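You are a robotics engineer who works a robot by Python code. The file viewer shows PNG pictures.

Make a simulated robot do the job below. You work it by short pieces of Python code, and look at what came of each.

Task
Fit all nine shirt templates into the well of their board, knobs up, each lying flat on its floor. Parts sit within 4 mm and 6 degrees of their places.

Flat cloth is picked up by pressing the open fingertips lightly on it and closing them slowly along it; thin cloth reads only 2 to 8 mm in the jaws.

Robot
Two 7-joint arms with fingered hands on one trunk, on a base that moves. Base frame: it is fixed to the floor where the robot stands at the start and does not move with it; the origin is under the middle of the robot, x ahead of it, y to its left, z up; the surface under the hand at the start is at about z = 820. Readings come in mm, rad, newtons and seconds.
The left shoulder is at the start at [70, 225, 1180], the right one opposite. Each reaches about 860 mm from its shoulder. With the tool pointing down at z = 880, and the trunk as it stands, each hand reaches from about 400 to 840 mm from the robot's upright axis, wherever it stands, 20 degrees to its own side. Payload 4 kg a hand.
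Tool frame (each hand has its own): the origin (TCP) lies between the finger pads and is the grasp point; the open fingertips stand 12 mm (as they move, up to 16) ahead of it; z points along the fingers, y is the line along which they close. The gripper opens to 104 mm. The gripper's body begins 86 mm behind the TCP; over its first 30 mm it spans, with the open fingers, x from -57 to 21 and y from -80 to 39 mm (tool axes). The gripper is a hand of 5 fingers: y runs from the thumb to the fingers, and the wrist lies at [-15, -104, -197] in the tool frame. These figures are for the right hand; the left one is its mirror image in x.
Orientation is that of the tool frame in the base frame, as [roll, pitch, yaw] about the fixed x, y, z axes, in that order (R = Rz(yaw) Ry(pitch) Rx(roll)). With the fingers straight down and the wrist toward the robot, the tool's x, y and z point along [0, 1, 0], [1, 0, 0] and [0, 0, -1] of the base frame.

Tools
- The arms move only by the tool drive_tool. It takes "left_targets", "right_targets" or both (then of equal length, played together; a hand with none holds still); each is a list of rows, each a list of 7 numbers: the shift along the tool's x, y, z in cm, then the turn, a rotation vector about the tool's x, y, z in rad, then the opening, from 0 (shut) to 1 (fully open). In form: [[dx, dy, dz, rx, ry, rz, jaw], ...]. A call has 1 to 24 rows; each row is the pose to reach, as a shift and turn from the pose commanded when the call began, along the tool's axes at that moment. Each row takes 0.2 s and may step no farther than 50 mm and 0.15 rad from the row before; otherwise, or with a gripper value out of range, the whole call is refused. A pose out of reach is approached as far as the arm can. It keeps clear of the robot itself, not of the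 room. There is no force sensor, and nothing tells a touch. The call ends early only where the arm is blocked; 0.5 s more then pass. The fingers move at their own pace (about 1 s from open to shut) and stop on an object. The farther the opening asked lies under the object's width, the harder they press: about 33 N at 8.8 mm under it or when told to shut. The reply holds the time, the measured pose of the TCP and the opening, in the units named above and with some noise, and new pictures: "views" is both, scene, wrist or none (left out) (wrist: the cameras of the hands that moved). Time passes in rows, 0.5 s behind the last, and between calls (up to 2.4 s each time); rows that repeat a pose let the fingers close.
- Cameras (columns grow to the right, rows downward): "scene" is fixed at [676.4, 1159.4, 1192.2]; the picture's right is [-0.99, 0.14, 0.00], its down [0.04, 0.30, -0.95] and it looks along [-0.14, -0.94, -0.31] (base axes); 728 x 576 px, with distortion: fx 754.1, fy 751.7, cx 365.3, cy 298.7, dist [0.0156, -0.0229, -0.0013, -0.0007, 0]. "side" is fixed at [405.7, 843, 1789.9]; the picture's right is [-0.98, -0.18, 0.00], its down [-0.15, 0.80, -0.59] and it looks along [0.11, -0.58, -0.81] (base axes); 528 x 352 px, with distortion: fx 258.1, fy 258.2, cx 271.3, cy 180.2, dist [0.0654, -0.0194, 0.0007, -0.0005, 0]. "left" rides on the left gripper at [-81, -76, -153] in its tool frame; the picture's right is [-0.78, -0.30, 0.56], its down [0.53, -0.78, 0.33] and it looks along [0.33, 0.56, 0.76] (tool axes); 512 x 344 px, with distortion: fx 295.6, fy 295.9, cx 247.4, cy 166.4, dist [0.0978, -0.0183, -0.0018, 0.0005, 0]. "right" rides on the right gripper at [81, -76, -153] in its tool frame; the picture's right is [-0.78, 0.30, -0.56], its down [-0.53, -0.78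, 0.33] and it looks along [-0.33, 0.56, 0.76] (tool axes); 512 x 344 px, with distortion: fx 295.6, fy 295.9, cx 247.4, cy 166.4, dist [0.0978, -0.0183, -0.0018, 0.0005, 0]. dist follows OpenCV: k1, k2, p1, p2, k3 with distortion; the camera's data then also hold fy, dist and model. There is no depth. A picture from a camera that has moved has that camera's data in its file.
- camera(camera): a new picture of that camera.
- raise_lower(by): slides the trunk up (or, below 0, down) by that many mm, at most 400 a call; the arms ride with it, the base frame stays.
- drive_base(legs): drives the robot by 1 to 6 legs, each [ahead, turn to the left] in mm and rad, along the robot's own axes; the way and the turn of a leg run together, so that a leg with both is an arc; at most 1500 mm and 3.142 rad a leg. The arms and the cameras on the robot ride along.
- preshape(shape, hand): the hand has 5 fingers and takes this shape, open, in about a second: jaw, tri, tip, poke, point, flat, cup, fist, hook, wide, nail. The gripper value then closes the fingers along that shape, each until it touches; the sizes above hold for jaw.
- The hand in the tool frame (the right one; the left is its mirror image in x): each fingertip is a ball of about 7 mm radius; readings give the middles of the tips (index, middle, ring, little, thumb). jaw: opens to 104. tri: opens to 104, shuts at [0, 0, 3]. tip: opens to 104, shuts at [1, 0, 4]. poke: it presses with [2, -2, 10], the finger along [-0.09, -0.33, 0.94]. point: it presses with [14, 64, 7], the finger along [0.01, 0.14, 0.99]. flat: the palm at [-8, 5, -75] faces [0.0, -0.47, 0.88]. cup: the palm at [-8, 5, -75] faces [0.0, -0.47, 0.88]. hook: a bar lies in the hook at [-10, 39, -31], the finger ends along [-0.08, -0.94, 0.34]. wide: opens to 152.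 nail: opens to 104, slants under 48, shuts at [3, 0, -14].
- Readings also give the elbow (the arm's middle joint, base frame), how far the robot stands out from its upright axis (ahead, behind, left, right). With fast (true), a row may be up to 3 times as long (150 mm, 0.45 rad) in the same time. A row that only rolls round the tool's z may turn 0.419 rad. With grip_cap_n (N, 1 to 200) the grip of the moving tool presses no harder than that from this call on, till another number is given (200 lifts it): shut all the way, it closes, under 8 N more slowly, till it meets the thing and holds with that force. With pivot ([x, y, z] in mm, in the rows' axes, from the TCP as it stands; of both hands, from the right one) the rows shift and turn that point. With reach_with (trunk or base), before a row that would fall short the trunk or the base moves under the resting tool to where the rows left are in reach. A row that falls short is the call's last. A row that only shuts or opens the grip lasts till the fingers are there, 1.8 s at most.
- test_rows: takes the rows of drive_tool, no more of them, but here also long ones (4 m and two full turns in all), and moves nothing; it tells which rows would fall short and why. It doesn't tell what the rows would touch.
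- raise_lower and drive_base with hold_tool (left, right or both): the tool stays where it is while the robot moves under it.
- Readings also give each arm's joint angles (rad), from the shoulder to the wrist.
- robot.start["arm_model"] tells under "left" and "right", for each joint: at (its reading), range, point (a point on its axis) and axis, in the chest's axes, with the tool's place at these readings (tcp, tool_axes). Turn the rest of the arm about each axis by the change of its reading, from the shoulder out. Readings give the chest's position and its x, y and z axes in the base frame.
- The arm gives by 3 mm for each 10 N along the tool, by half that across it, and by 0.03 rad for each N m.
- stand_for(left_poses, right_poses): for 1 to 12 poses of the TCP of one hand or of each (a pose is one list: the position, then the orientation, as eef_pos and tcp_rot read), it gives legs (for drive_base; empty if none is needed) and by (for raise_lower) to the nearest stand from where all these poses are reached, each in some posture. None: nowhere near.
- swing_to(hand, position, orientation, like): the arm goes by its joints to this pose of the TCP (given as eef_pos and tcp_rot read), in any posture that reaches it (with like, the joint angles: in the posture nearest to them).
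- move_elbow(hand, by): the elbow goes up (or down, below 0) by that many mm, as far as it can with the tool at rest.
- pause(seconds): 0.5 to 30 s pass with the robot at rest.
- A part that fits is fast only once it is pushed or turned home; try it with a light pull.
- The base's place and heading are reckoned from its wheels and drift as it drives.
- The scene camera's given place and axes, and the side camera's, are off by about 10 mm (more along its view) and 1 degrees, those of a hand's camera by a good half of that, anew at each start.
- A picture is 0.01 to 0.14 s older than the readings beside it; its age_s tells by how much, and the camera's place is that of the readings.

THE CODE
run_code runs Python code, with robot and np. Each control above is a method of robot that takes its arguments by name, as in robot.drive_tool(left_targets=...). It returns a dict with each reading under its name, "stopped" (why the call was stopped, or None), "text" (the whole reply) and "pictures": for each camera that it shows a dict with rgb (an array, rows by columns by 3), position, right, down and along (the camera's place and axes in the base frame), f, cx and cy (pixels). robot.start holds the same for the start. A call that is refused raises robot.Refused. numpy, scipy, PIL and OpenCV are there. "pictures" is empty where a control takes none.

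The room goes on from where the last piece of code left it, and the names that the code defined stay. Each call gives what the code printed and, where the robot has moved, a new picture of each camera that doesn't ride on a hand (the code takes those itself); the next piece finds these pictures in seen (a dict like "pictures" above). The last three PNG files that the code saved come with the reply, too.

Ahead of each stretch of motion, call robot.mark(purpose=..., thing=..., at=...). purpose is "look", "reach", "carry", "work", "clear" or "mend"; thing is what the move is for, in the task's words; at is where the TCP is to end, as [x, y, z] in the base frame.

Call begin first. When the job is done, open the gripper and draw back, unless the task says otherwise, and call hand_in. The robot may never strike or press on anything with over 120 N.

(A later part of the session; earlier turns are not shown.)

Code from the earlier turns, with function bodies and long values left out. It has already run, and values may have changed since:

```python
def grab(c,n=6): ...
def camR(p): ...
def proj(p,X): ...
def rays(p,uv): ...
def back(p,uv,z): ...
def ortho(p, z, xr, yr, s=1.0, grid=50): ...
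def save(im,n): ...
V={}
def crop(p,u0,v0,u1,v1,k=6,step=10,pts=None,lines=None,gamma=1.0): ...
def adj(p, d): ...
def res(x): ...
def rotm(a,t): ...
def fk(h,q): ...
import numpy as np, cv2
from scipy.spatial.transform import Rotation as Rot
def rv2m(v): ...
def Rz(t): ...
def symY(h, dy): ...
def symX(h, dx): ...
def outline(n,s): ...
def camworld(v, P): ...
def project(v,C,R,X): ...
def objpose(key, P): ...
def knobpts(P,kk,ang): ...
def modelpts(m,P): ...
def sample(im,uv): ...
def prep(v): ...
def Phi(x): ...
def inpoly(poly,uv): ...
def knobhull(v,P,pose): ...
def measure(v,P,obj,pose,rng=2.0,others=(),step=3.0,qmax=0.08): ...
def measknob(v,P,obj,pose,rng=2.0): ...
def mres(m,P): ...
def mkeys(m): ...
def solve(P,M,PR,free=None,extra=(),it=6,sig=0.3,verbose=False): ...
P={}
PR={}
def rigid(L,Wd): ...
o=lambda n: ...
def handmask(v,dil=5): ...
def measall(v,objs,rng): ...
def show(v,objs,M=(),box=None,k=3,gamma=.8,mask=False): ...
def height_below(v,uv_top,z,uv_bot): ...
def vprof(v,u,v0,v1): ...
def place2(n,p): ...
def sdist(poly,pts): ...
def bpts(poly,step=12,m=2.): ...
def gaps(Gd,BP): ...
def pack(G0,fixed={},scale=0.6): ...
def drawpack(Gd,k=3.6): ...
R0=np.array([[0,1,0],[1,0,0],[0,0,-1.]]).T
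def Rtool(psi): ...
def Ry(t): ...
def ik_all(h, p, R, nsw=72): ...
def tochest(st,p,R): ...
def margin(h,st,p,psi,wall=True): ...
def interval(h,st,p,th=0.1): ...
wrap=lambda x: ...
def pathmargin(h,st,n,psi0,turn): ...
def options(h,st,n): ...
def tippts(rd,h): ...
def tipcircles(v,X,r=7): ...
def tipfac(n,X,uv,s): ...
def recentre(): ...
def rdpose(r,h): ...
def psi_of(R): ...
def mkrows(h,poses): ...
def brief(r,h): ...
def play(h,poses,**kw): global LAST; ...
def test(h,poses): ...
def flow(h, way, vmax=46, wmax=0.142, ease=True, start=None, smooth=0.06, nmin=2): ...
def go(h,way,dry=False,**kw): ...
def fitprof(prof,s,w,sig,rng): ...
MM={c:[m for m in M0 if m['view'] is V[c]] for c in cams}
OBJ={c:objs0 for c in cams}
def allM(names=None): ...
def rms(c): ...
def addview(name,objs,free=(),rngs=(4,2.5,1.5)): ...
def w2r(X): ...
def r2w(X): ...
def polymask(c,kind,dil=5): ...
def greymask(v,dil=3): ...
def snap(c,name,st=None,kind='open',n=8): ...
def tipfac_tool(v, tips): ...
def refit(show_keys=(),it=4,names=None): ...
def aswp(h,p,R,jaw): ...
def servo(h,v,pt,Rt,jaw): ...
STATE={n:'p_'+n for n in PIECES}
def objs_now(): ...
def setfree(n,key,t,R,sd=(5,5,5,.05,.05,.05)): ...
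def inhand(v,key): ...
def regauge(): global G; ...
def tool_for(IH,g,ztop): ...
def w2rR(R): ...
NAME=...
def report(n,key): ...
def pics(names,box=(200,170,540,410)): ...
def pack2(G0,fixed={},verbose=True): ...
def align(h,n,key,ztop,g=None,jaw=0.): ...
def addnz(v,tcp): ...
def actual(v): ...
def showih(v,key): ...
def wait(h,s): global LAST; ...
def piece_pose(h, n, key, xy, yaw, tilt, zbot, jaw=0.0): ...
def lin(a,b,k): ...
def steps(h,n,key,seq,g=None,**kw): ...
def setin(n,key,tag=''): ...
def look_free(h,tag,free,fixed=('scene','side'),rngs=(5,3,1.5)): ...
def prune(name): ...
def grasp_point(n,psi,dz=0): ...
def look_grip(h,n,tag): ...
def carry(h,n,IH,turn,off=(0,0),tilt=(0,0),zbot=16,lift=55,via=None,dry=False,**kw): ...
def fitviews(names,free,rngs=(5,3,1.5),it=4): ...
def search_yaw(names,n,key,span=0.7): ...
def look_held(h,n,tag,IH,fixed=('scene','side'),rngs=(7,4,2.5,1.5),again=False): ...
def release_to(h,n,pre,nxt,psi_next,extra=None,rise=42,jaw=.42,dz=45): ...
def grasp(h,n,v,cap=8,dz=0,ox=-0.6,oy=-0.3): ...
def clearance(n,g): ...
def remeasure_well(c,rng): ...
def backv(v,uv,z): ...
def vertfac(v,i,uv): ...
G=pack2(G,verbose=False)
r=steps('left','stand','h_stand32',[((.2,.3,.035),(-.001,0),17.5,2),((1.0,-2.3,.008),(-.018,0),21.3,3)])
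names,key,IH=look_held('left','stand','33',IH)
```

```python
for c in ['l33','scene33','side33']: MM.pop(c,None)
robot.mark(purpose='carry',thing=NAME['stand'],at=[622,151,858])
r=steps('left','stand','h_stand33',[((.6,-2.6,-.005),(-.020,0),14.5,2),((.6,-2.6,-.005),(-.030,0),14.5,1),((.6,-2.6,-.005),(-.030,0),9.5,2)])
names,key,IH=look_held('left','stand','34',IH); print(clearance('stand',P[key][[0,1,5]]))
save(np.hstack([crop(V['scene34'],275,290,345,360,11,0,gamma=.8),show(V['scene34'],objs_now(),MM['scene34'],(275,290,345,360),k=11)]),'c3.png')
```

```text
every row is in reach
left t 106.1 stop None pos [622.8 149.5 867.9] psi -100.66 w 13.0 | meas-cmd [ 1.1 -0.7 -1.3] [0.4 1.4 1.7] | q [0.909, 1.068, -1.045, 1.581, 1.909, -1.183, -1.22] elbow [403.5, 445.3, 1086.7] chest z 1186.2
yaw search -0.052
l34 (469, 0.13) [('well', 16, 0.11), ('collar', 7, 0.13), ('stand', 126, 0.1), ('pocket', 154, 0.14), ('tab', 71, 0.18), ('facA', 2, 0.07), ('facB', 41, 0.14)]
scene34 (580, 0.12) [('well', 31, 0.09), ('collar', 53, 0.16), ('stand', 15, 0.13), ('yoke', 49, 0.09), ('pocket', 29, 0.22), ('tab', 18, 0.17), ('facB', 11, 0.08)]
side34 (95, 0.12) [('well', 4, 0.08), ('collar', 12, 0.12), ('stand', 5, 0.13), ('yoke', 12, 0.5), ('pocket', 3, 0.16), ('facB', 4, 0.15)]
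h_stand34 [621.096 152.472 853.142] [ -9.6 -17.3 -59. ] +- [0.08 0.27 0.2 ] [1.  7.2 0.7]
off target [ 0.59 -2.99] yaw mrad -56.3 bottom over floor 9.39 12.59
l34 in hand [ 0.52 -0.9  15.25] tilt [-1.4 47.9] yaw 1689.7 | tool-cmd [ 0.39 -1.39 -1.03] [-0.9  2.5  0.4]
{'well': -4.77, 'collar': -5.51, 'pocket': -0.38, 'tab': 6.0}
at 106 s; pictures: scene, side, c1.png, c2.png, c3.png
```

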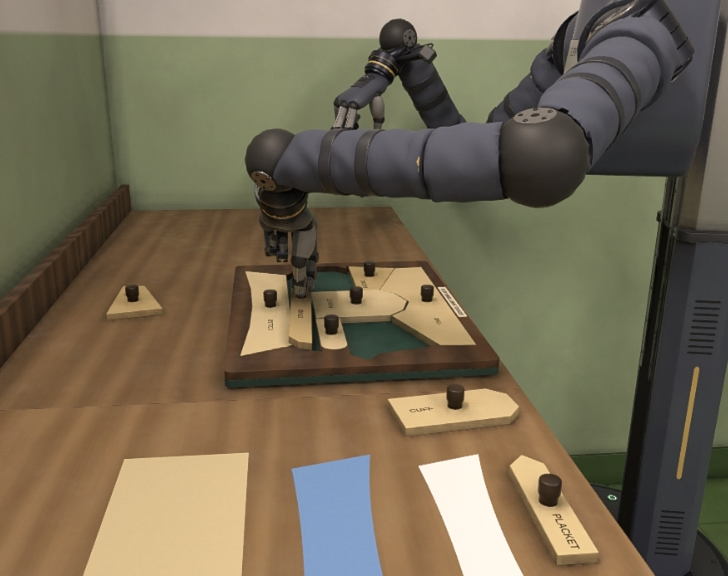

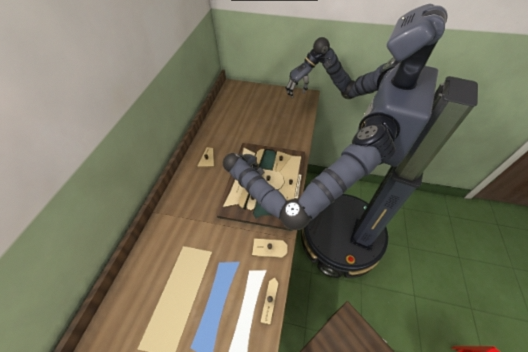

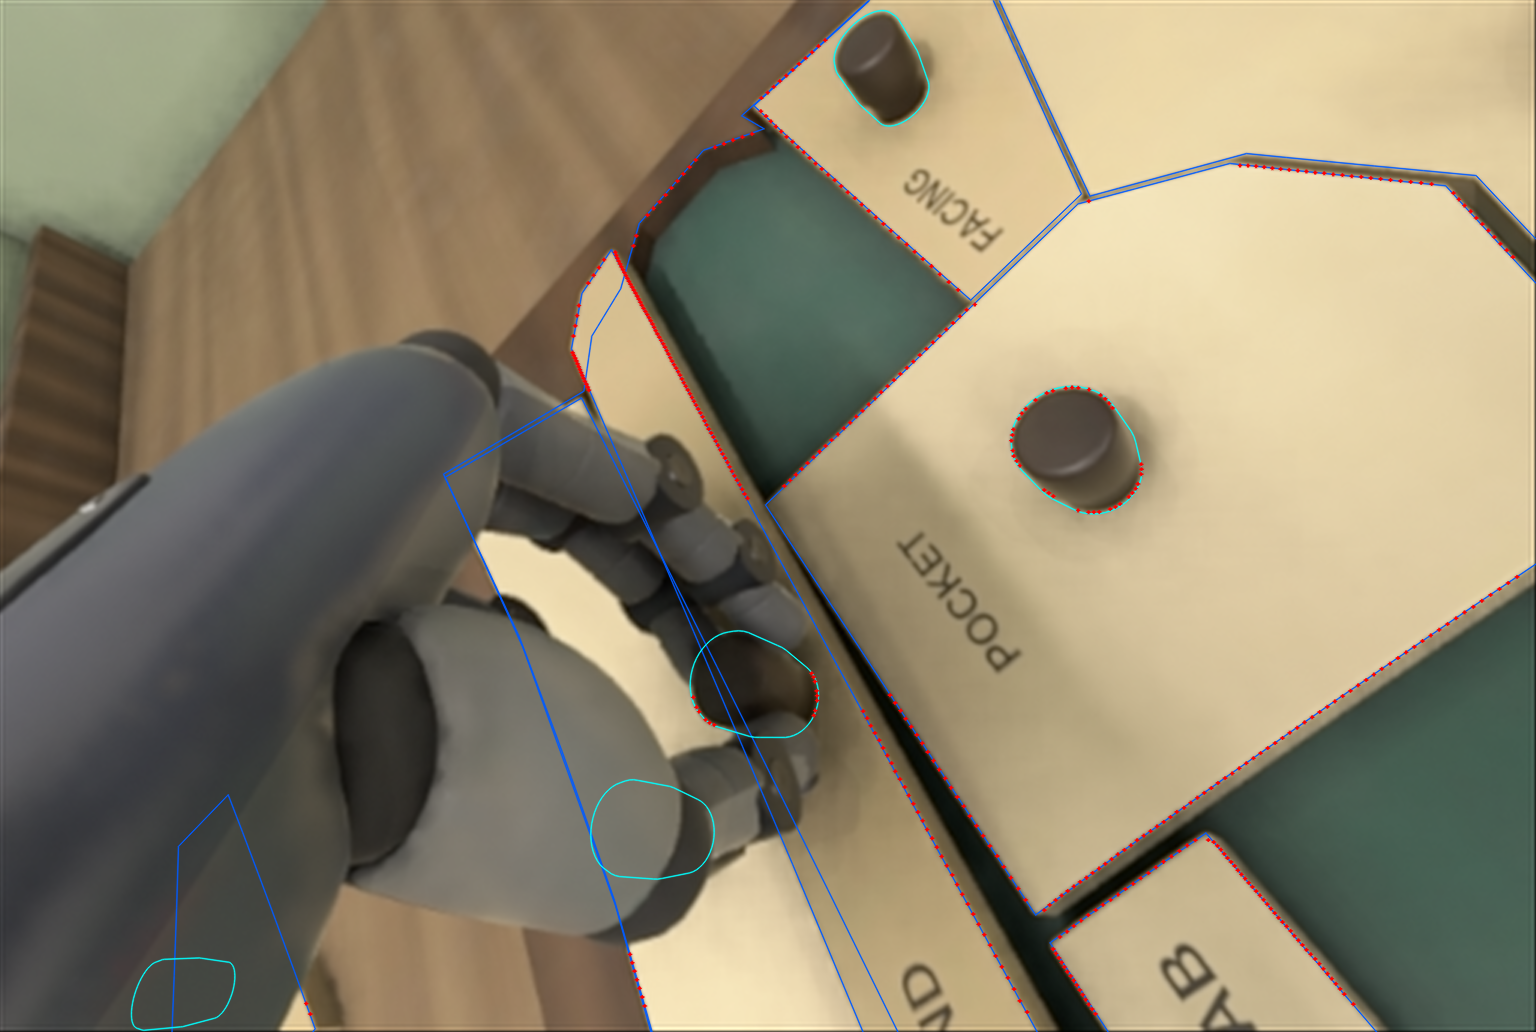

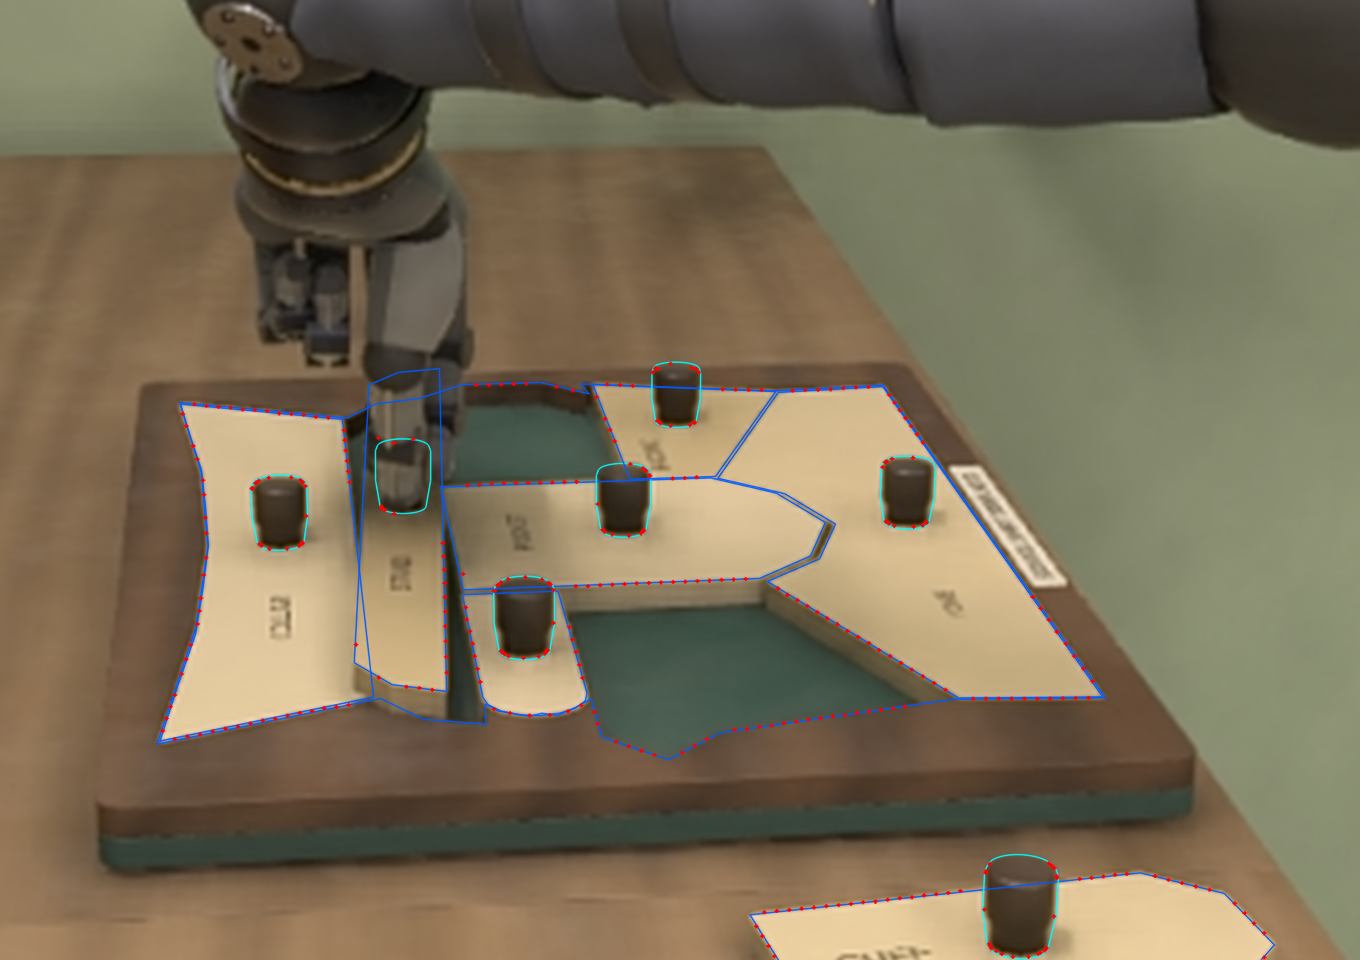

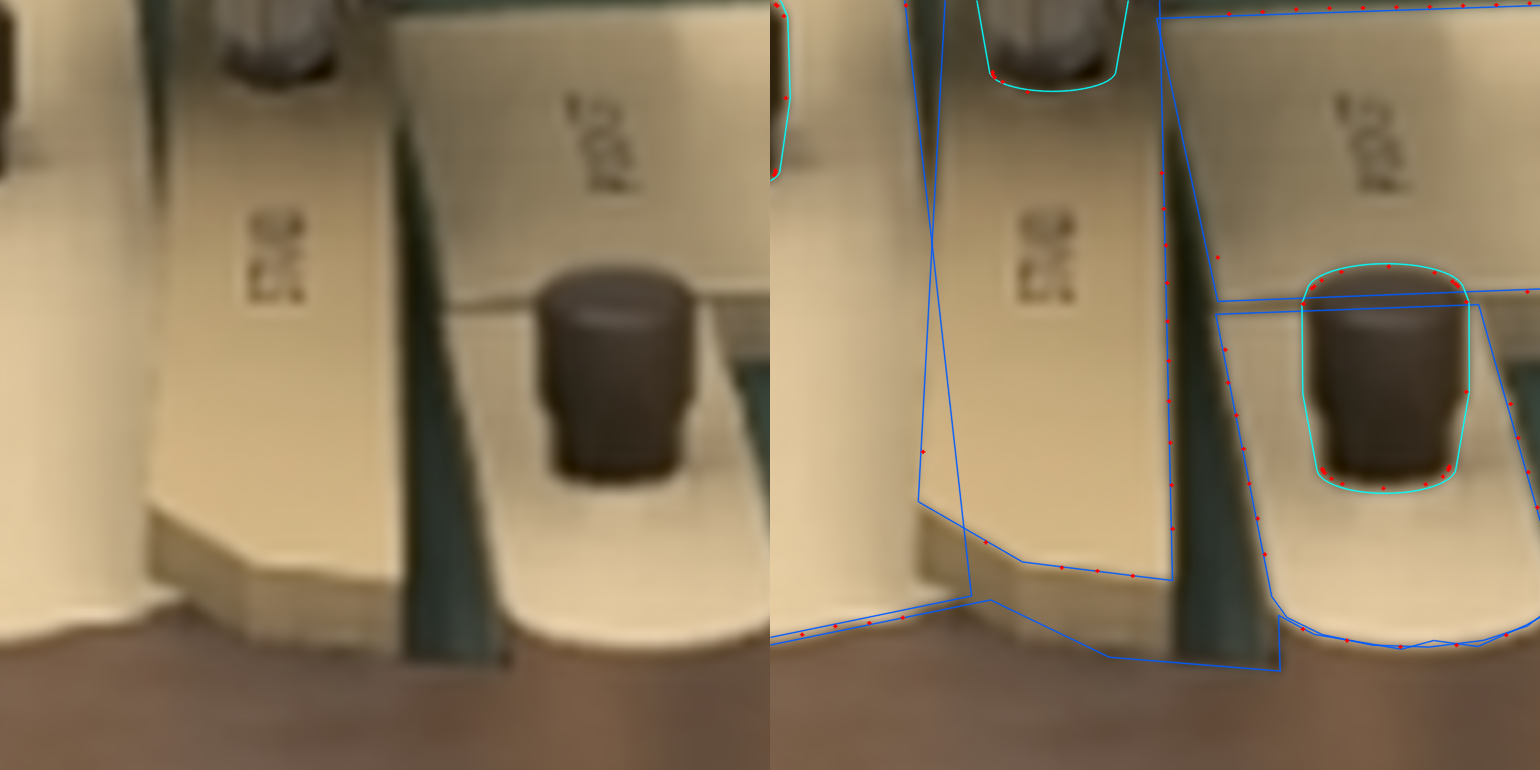

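```python
import inspect
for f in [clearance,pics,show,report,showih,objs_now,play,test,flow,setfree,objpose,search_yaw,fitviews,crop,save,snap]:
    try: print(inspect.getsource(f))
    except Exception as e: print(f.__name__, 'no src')
print(P['h_stand34'],IH,STATE)
pics(['l34','scene34','side34'])
```

```text
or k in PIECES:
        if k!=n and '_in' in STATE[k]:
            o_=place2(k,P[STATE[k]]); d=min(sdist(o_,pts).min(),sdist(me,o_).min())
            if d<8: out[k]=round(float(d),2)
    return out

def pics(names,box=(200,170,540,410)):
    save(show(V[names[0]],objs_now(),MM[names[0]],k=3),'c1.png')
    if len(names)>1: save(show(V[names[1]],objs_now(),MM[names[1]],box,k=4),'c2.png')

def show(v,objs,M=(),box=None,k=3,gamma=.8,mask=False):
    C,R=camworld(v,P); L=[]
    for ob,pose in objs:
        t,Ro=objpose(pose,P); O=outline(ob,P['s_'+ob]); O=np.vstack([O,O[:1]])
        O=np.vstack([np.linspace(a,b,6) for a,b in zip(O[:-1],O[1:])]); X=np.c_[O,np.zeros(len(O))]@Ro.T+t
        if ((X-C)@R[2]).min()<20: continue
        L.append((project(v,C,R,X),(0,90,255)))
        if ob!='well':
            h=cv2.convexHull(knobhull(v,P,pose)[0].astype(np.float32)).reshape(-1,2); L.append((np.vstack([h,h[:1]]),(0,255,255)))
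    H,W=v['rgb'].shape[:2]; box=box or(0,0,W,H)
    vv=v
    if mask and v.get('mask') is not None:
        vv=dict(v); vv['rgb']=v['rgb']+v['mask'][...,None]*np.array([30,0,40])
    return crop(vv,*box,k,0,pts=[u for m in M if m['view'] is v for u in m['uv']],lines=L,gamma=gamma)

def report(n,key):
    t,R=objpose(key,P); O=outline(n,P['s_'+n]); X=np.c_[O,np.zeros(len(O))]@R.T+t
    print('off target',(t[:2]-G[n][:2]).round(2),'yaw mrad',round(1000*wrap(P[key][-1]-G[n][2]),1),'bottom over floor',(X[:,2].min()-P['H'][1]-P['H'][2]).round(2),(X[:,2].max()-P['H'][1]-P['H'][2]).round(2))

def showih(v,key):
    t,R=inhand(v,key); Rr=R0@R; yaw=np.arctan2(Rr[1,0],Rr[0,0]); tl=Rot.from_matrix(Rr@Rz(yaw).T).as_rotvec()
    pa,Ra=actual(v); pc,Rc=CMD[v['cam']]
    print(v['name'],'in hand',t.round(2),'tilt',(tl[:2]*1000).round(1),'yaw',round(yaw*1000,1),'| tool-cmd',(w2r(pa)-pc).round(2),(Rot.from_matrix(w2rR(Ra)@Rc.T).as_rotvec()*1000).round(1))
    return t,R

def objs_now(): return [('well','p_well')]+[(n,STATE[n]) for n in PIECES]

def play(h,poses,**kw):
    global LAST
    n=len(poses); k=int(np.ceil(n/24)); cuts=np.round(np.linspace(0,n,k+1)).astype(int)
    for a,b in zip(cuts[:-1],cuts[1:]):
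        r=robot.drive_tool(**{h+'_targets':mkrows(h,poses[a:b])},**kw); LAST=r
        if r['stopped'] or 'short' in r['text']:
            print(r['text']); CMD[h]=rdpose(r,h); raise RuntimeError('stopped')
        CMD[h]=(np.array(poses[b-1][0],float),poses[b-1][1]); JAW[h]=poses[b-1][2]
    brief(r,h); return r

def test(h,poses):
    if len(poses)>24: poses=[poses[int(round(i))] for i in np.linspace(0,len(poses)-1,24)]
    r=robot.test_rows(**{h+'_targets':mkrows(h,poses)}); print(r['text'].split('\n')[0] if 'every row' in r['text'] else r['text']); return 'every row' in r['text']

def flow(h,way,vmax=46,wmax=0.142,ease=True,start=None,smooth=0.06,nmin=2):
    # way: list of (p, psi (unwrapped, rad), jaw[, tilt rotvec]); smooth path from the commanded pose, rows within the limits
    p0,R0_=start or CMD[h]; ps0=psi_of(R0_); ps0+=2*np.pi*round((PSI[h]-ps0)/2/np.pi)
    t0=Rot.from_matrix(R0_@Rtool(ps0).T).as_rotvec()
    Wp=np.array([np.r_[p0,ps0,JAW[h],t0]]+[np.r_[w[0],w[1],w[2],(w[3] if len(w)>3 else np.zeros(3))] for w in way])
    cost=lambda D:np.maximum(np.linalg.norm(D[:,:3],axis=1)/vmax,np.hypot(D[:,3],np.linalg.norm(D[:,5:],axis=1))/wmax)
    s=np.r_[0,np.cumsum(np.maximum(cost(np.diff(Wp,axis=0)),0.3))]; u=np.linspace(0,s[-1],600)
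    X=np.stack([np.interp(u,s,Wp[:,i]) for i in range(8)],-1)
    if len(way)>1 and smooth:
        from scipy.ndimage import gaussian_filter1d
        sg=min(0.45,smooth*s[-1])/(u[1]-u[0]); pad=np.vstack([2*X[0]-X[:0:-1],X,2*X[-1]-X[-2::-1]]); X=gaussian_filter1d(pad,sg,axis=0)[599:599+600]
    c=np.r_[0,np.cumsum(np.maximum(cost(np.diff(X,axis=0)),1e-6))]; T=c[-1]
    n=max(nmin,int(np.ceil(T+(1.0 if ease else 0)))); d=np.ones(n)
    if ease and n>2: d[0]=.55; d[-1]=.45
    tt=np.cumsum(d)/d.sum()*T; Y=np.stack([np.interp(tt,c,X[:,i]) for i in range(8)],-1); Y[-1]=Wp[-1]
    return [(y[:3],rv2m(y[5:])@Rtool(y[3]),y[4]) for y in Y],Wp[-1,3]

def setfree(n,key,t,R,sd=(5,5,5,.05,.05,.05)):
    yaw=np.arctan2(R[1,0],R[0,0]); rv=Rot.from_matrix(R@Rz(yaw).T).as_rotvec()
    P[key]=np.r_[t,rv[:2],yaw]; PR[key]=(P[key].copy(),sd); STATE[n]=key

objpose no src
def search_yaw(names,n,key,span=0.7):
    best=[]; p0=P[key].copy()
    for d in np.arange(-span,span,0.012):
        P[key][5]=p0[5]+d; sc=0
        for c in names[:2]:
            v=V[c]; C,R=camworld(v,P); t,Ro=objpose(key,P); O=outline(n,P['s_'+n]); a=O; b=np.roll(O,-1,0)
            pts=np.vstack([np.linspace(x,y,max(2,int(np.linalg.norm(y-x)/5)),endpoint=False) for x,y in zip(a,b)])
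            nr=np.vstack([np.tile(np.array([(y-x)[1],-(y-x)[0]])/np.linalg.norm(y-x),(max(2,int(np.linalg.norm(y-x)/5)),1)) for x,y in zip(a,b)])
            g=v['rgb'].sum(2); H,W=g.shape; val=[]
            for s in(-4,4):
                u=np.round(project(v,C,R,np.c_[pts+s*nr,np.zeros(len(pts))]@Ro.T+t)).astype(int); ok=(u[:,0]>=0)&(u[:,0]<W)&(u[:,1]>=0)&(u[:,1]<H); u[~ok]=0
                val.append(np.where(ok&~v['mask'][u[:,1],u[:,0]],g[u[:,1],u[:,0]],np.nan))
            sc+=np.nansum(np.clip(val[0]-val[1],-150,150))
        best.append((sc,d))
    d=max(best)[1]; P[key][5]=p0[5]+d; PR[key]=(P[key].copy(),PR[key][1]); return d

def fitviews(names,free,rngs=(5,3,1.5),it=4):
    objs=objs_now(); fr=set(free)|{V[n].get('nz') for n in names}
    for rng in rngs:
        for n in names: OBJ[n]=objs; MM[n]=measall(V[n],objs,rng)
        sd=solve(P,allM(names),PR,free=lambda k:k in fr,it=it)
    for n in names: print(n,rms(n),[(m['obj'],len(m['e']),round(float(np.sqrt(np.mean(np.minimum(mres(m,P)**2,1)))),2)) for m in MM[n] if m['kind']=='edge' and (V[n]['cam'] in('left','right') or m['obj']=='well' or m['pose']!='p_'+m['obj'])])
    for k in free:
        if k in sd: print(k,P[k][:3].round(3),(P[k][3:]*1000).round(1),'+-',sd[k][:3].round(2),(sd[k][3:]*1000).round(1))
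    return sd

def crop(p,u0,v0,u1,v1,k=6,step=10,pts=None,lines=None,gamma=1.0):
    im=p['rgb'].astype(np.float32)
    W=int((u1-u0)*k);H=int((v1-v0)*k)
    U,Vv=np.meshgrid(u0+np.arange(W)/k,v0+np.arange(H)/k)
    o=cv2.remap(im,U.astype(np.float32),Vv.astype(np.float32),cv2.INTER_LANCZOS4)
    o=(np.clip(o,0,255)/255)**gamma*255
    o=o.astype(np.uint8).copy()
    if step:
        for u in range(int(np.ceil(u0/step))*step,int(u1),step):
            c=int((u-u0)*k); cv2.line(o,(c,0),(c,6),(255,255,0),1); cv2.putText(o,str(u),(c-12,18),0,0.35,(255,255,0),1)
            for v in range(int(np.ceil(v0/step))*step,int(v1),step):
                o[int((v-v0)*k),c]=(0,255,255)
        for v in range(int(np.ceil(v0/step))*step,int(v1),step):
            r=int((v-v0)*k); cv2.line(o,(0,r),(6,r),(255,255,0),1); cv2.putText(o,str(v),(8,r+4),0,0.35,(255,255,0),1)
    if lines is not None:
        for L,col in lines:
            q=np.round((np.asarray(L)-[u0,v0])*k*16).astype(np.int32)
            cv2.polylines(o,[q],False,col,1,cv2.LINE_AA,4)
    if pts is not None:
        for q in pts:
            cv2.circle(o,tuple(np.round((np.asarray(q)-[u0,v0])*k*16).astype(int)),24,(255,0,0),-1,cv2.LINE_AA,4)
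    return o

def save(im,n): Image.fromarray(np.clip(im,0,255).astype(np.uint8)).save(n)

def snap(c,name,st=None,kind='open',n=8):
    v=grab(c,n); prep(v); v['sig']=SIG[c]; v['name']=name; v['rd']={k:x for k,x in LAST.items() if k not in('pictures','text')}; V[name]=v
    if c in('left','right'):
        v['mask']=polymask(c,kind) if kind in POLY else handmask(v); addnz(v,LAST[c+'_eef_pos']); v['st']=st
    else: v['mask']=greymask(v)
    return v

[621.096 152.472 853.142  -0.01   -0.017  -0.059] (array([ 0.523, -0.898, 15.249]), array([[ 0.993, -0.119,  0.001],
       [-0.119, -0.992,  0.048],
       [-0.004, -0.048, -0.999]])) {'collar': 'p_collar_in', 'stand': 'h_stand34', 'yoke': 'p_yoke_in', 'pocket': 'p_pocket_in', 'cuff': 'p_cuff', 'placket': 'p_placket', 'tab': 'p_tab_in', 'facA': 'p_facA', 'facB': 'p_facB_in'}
at 106 s; pictures: c1.png, c2.png
```

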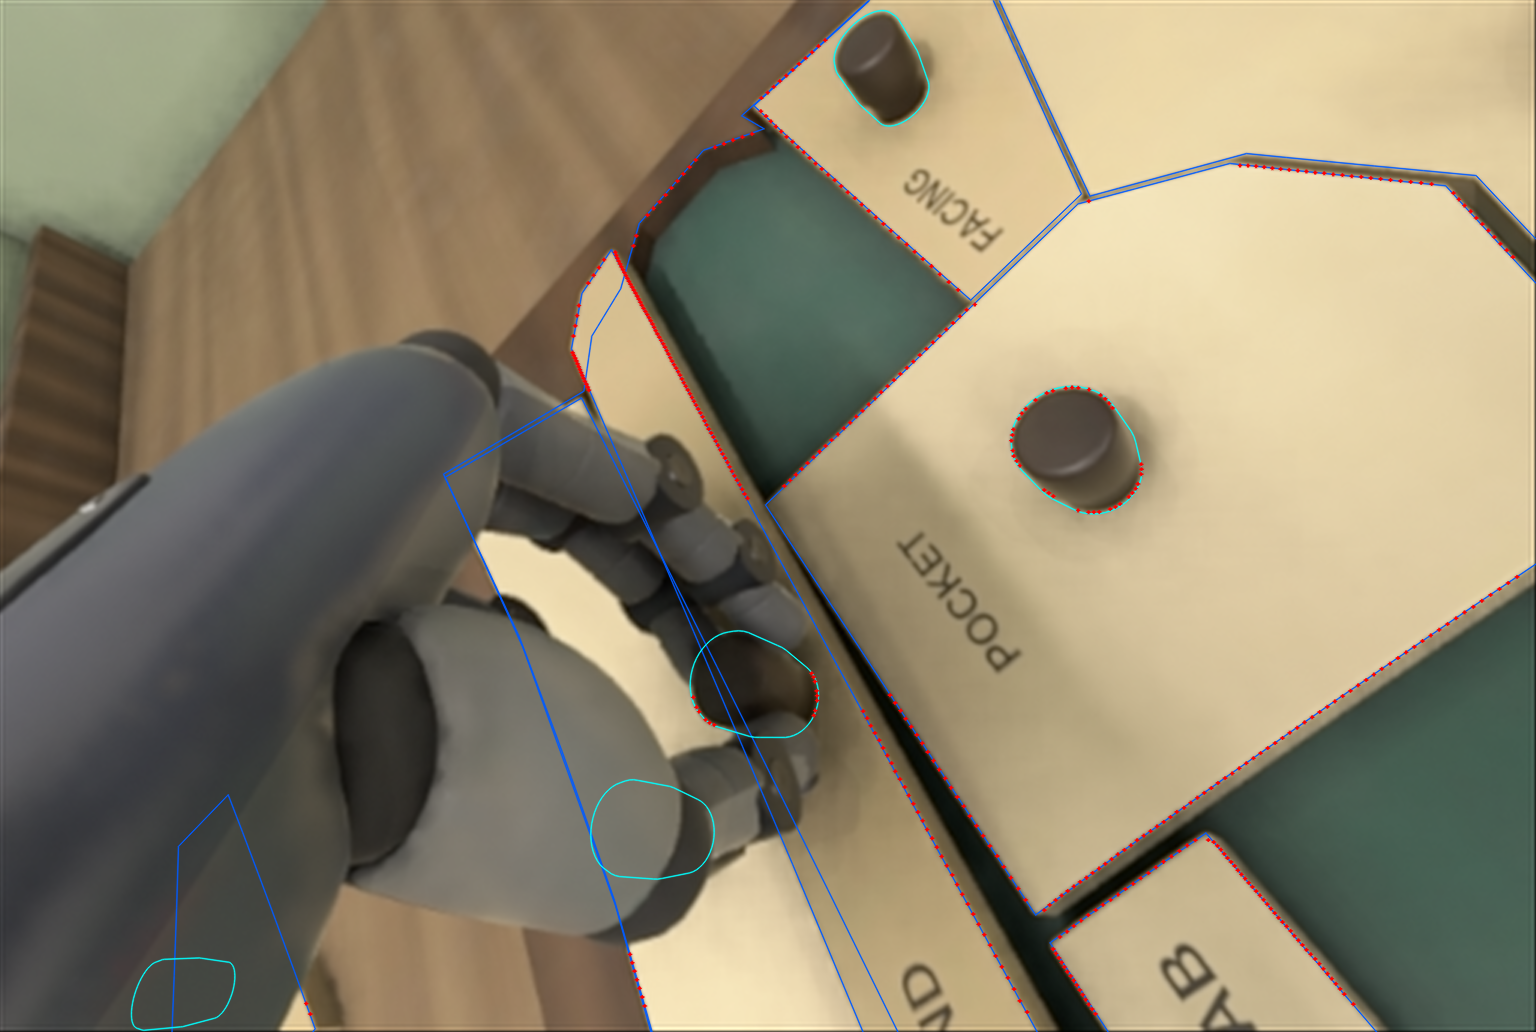

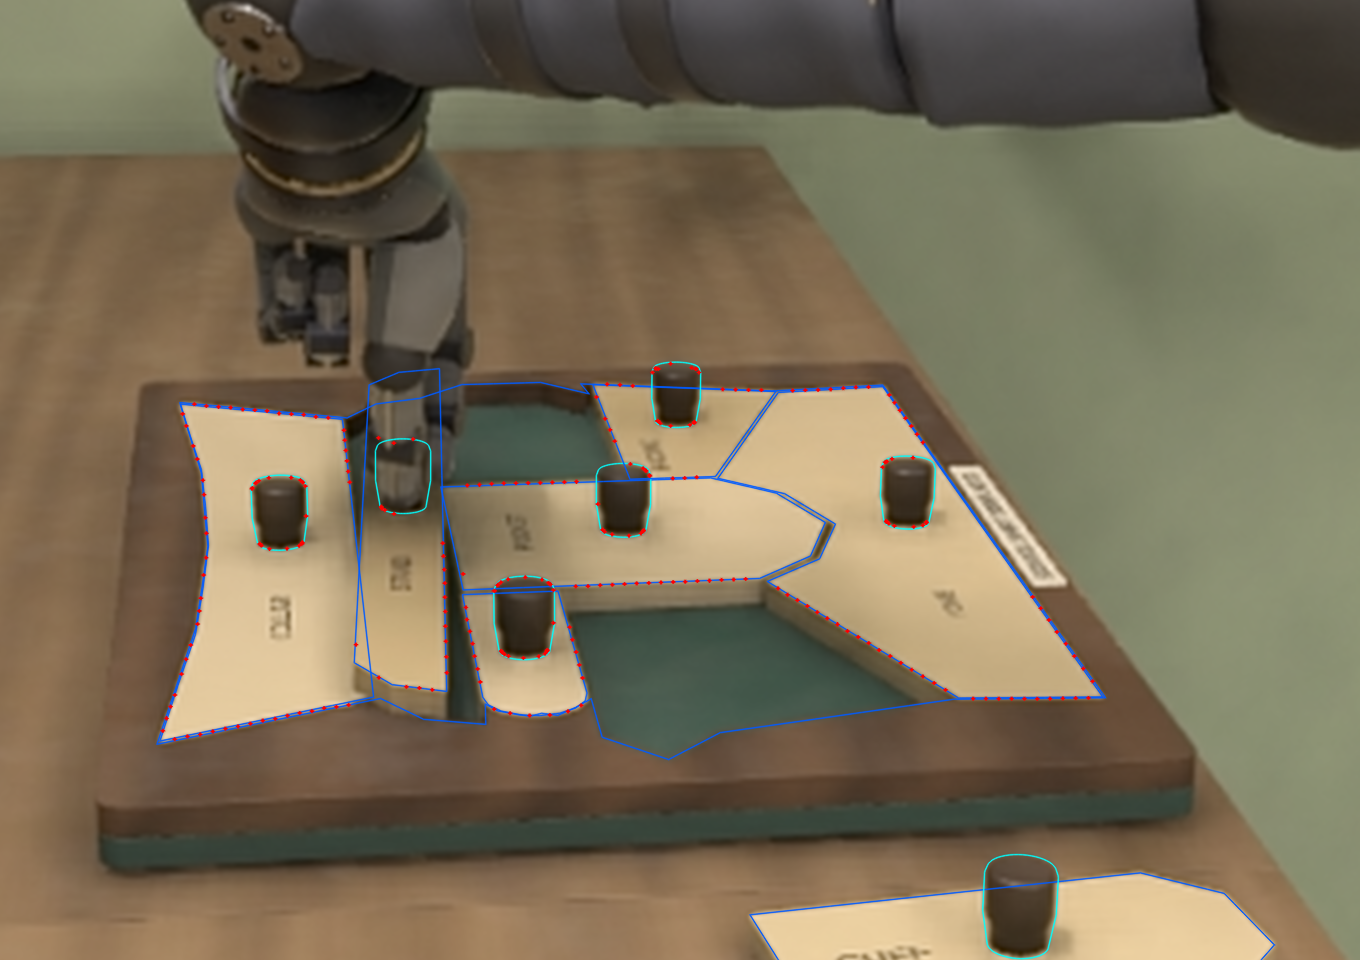

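```python
robot.mark(purpose='mend',thing=NAME['stand'],at=[622,152,858])
steps('left','stand','h_stand34',[((0.7,-2.8,-0.001),(-0.0096,-0.012),10.8,4)])
for c in('l34','scene34','side34'): MM.pop(c,None)
names,key,IH=look_held('left','stand','35',IH)
print(P[key])
```

```text
every row is in reach
left t 107.3 stop None pos [621.6 150.5 867.5] psi -97.5 w 12.5 | meas-cmd [-0.2  0.1 -1.4] [ 2.5 -2.5  1.5] | q [0.899, 1.082, -1.044, 1.604, 1.895, -1.141, -1.164] elbow [401.9, 446.0, 1087.3] chest z 1186.2
yaw search 0.008
l35 (473, 0.1) [('well', 20, 0.13), ('collar', 7, 0.09), ('stand', 125, 0.13), ('pocket', 162, 0.13), ('tab', 62, 0.17), ('facA', 2, 0.42), ('facB', 43, 0.06)]
scene35 (564, 0.12) [('well', 31, 0.09), ('collar', 48, 0.15), ('stand', 12, 0.31), ('yoke', 49, 0.09), ('pocket', 29, 0.13), ('tab', 11, 0.11), ('facB', 11, 0.08)]
side35 (95, 0.12) [('well', 4, 0.08), ('collar', 13, 0.12), ('stand', 4, 0.1), ('yoke', 12, 0.49), ('pocket', 3, 0.15), ('facB', 4, 0.15)]
h_stand35 [621.781 152.298 852.194] [ -7.5 -27.7 -12.8] +- [0.08 0.26 0.19] [0.9 7.3 0.8]
off target [ 1.28 -3.17] yaw mrad -10.0 bottom over floor 8.55 11.57
l35 in hand [ 0.67 -0.85 15.29] tilt [ 9.1 49. ] yaw 1681.5 | tool-cmd [ 0.82 -1.71 -1.66] [ 1.2 -2.7 -0.9]
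[621.781 152.298 852.194  -0.007  -0.028  -0.013]
at 107 s; pictures: scene, side, c1.png, c2.png
```

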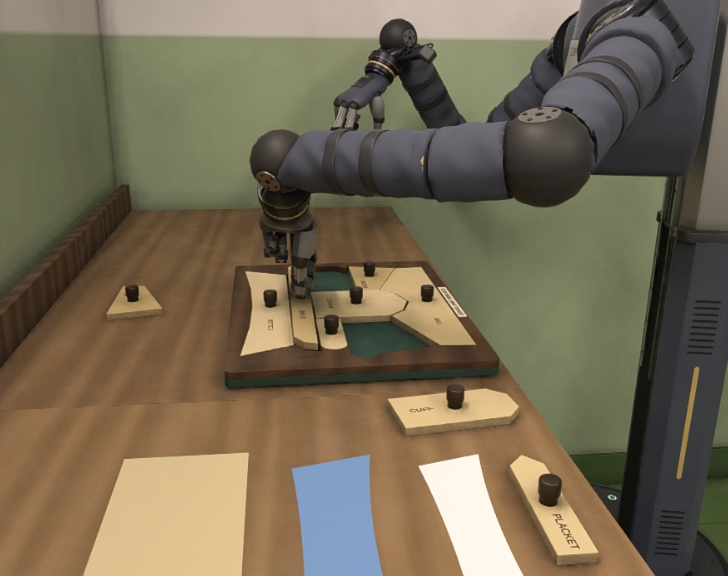

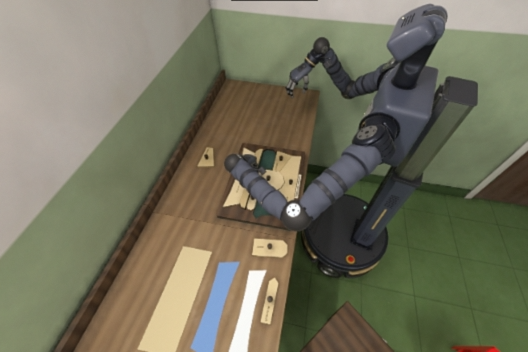

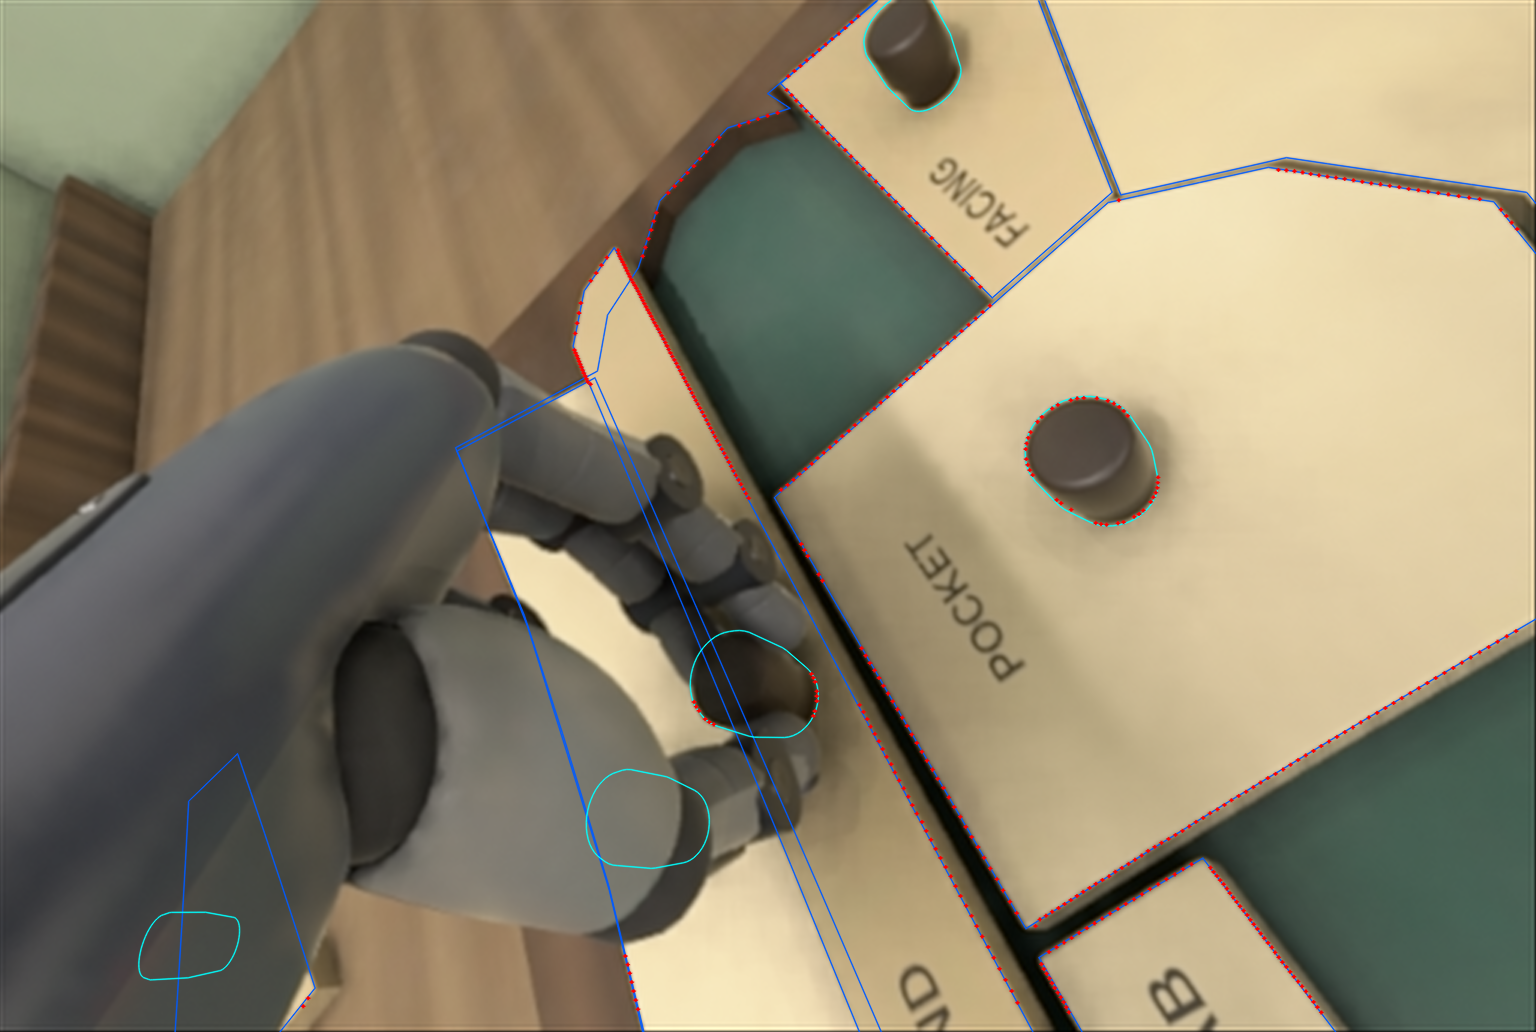

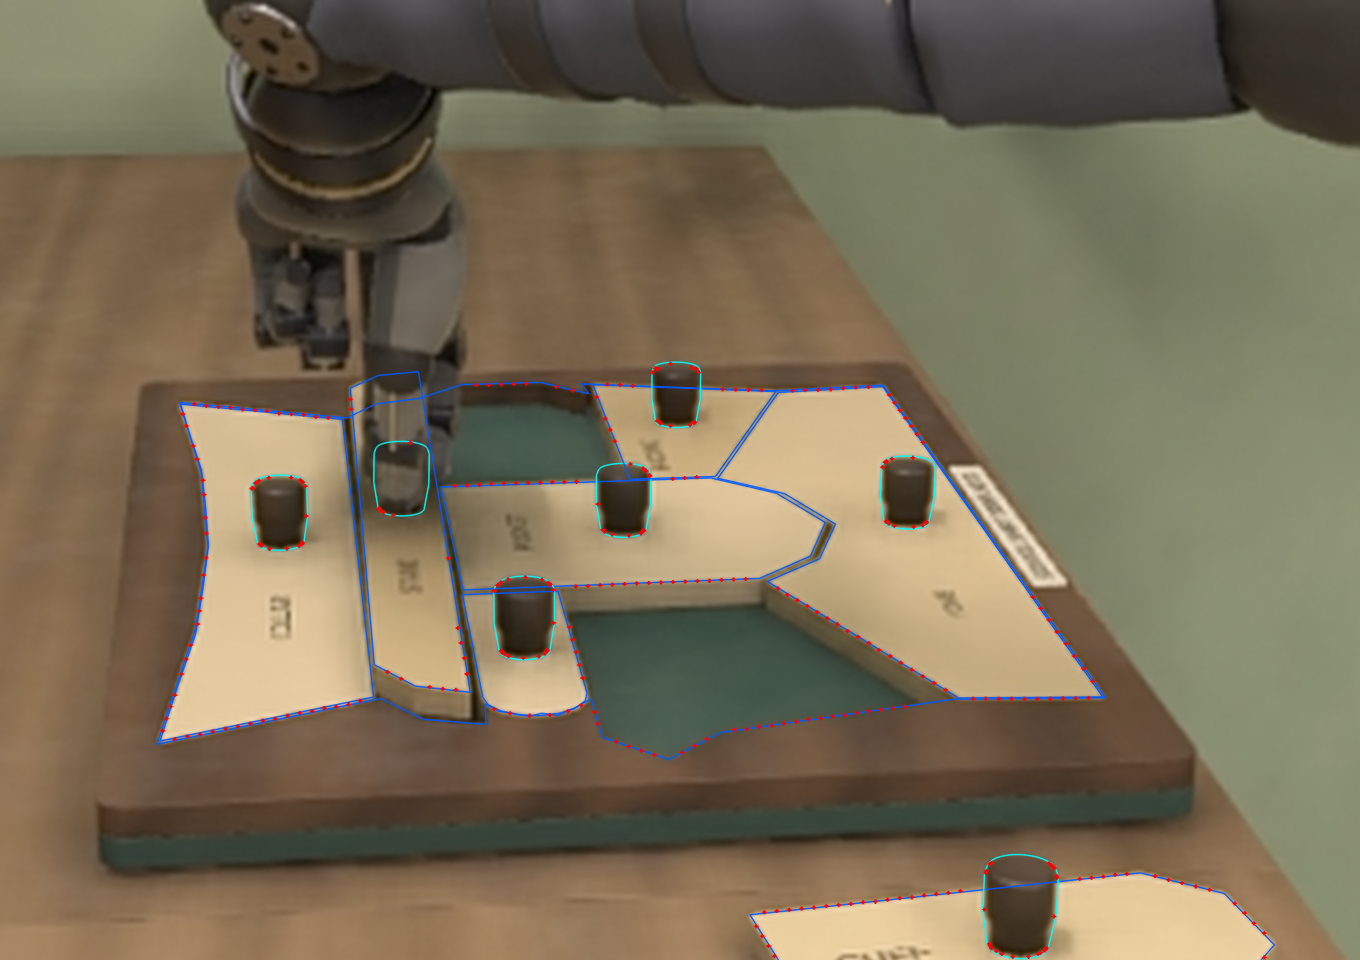

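```python
for k in sorted(k for k in P if k.startswith('h_stand')):
    tag=k[7:]
    if 'l'+tag in V:
        t,R=inhand(V['l'+tag],k); Rr=R0@R; yaw=np.arctan2(Rr[1,0],Rr[0,0]); tl=Rot.from_matrix(Rr@Rz(yaw).T).as_rotvec()
        print(k,(P[k][:2]-G['stand'][:2]).round(2),(P[k][2]-P['H'][1]-P['H'][2]).round(2),(P[k][3:]*1000).round(1),'inhand',t.round(2),(tl[:2]*1000).round(1),round(yaw*1000,1))
save(crop(V['scene35'],280,320,335,360,18,0,gamma=.8),'c1.png')
print(clearance('stand',P['h_stand35'][[0,1,5]]))
```

```text
h_stand29 [163.32 146.8 ] -10.7 [   -4.    -11.8 -3146.8] inhand [ 0.2  -0.76 16.96] [-9.3  3.5] 1664.6
h_stand30 [ 1.09 -5.94] 14.77 [-12.6  -7.4  25.4] inhand [ 0.39 -0.76 18.35] [-2.7  8.9] 1691.0
h_stand31 [ 0.57 -3.16] 14.18 [-20.   -0.    4.5] inhand [ 0.36 -0.7  18.29] [-2.2  9.4] 1692.4
h_stand32 [0.18 0.56] 9.7 [-0.8  1.5 37.9] inhand [-0.14 -0.91 15.13] [-5.8 16.2] 1738.1
h_stand33 [ 1.5  -1.05] 13.46 [-5.1 10.4  8.8] inhand [-0.1  -0.76 15.73] [-15.7  24.8] 1739.1
h_stand34 [ 0.59 -2.99] 11.09 [ -9.6 -17.3 -59. ] inhand [ 0.52 -0.9  15.25] [-1.4 47.9] 1689.7
h_stand35 [ 1.28 -3.17] 10.14 [ -7.5 -27.7 -12.8] inhand [ 0.67 -0.85 15.29] [ 9.1 49. ] 1681.5
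{'well': -1.51, 'collar': 0.51, 'pocket': 2.78, 'tab': 3.87}
at 107 s; pictures: c1.png
```

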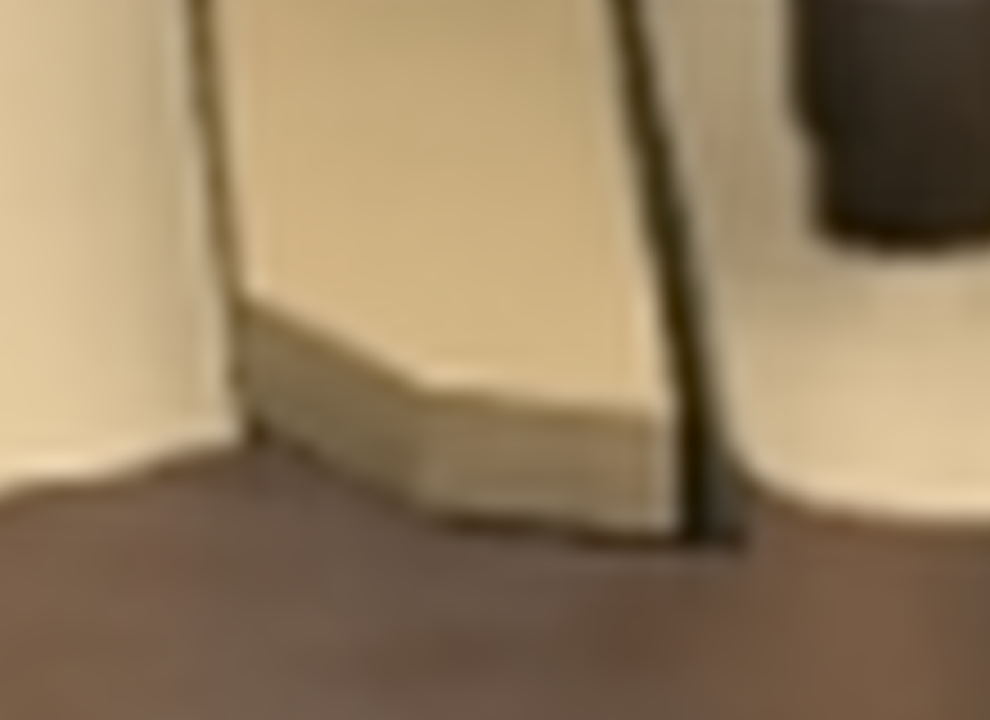

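```python
steps('left','stand','h_stand35',[((0.5,-2.4,0.0),(-0.0085,-0.022),10.1,2),((0.5,-1.6,0.0),(-0.022,-0.014),8.4,3)])
for c in('l35','scene35','side35'): MM.pop(c,None)
names,key,IH=look_held('left','stand','36',IH)
print(clearance('stand',P[key][[0,1,5]]))
save(crop(V['scene36'],280,320,335,360,18,0,gamma=.8),'c3.png')
```

```text
every row is in reach
left t 108.5 stop None pos [622.  151.5 867.9] psi -97.02 w 12.4 | meas-cmd [ 0.8 -0.7  0.8] [ 2.5 -4.5 -0.5] | q [0.888, 1.086, -1.037, 1.593, 1.915, -1.141, -1.175] elbow [400.2, 445.4, 1089.1] chest z 1186.2
yaw search 0.02
l36 (431, 0.1) [('well', 20, 0.12), ('collar', 6, 0.07), ('stand', 119, 0.1), ('pocket', 139, 0.12), ('tab', 53, 0.17), ('facB', 42, 0.1)]
scene36 (566, 0.13) [('well', 31, 0.09), ('collar', 48, 0.15), ('stand', 13, 0.42), ('yoke', 49, 0.09), ('pocket', 28, 0.14), ('tab', 10, 0.1), ('facB', 11, 0.08)]
side36 (96, 0.12) [('well', 3, 0.13), ('collar', 13, 0.11), ('stand', 5, 0.26), ('yoke', 13, 0.5), ('pocket', 3, 0.15), ('facB', 4, 0.14)]
h_stand36 [621.087 154.25  851.04 ] [-32.3 -11.8   4.9] +- [0.09 0.26 0.19] [0.9 7.6 0.8]
off target [ 0.58 -1.22] yaw mrad 7.6 bottom over floor 3.36 14.3
l36 in hand [ 0.54 -0.9  15.18] tilt [ 6.7 36.7] yaw 1689.4 | tool-cmd [ 1.   -1.44 -1.17] [ 2.8 -4.2 -0.9]
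{'well': -0.76, 'collar': 1.65, 'pocket': 2.68, 'tab': 1.32}
at 109 s; pictures: scene, side, c1.png, c2.png, c3.png
```

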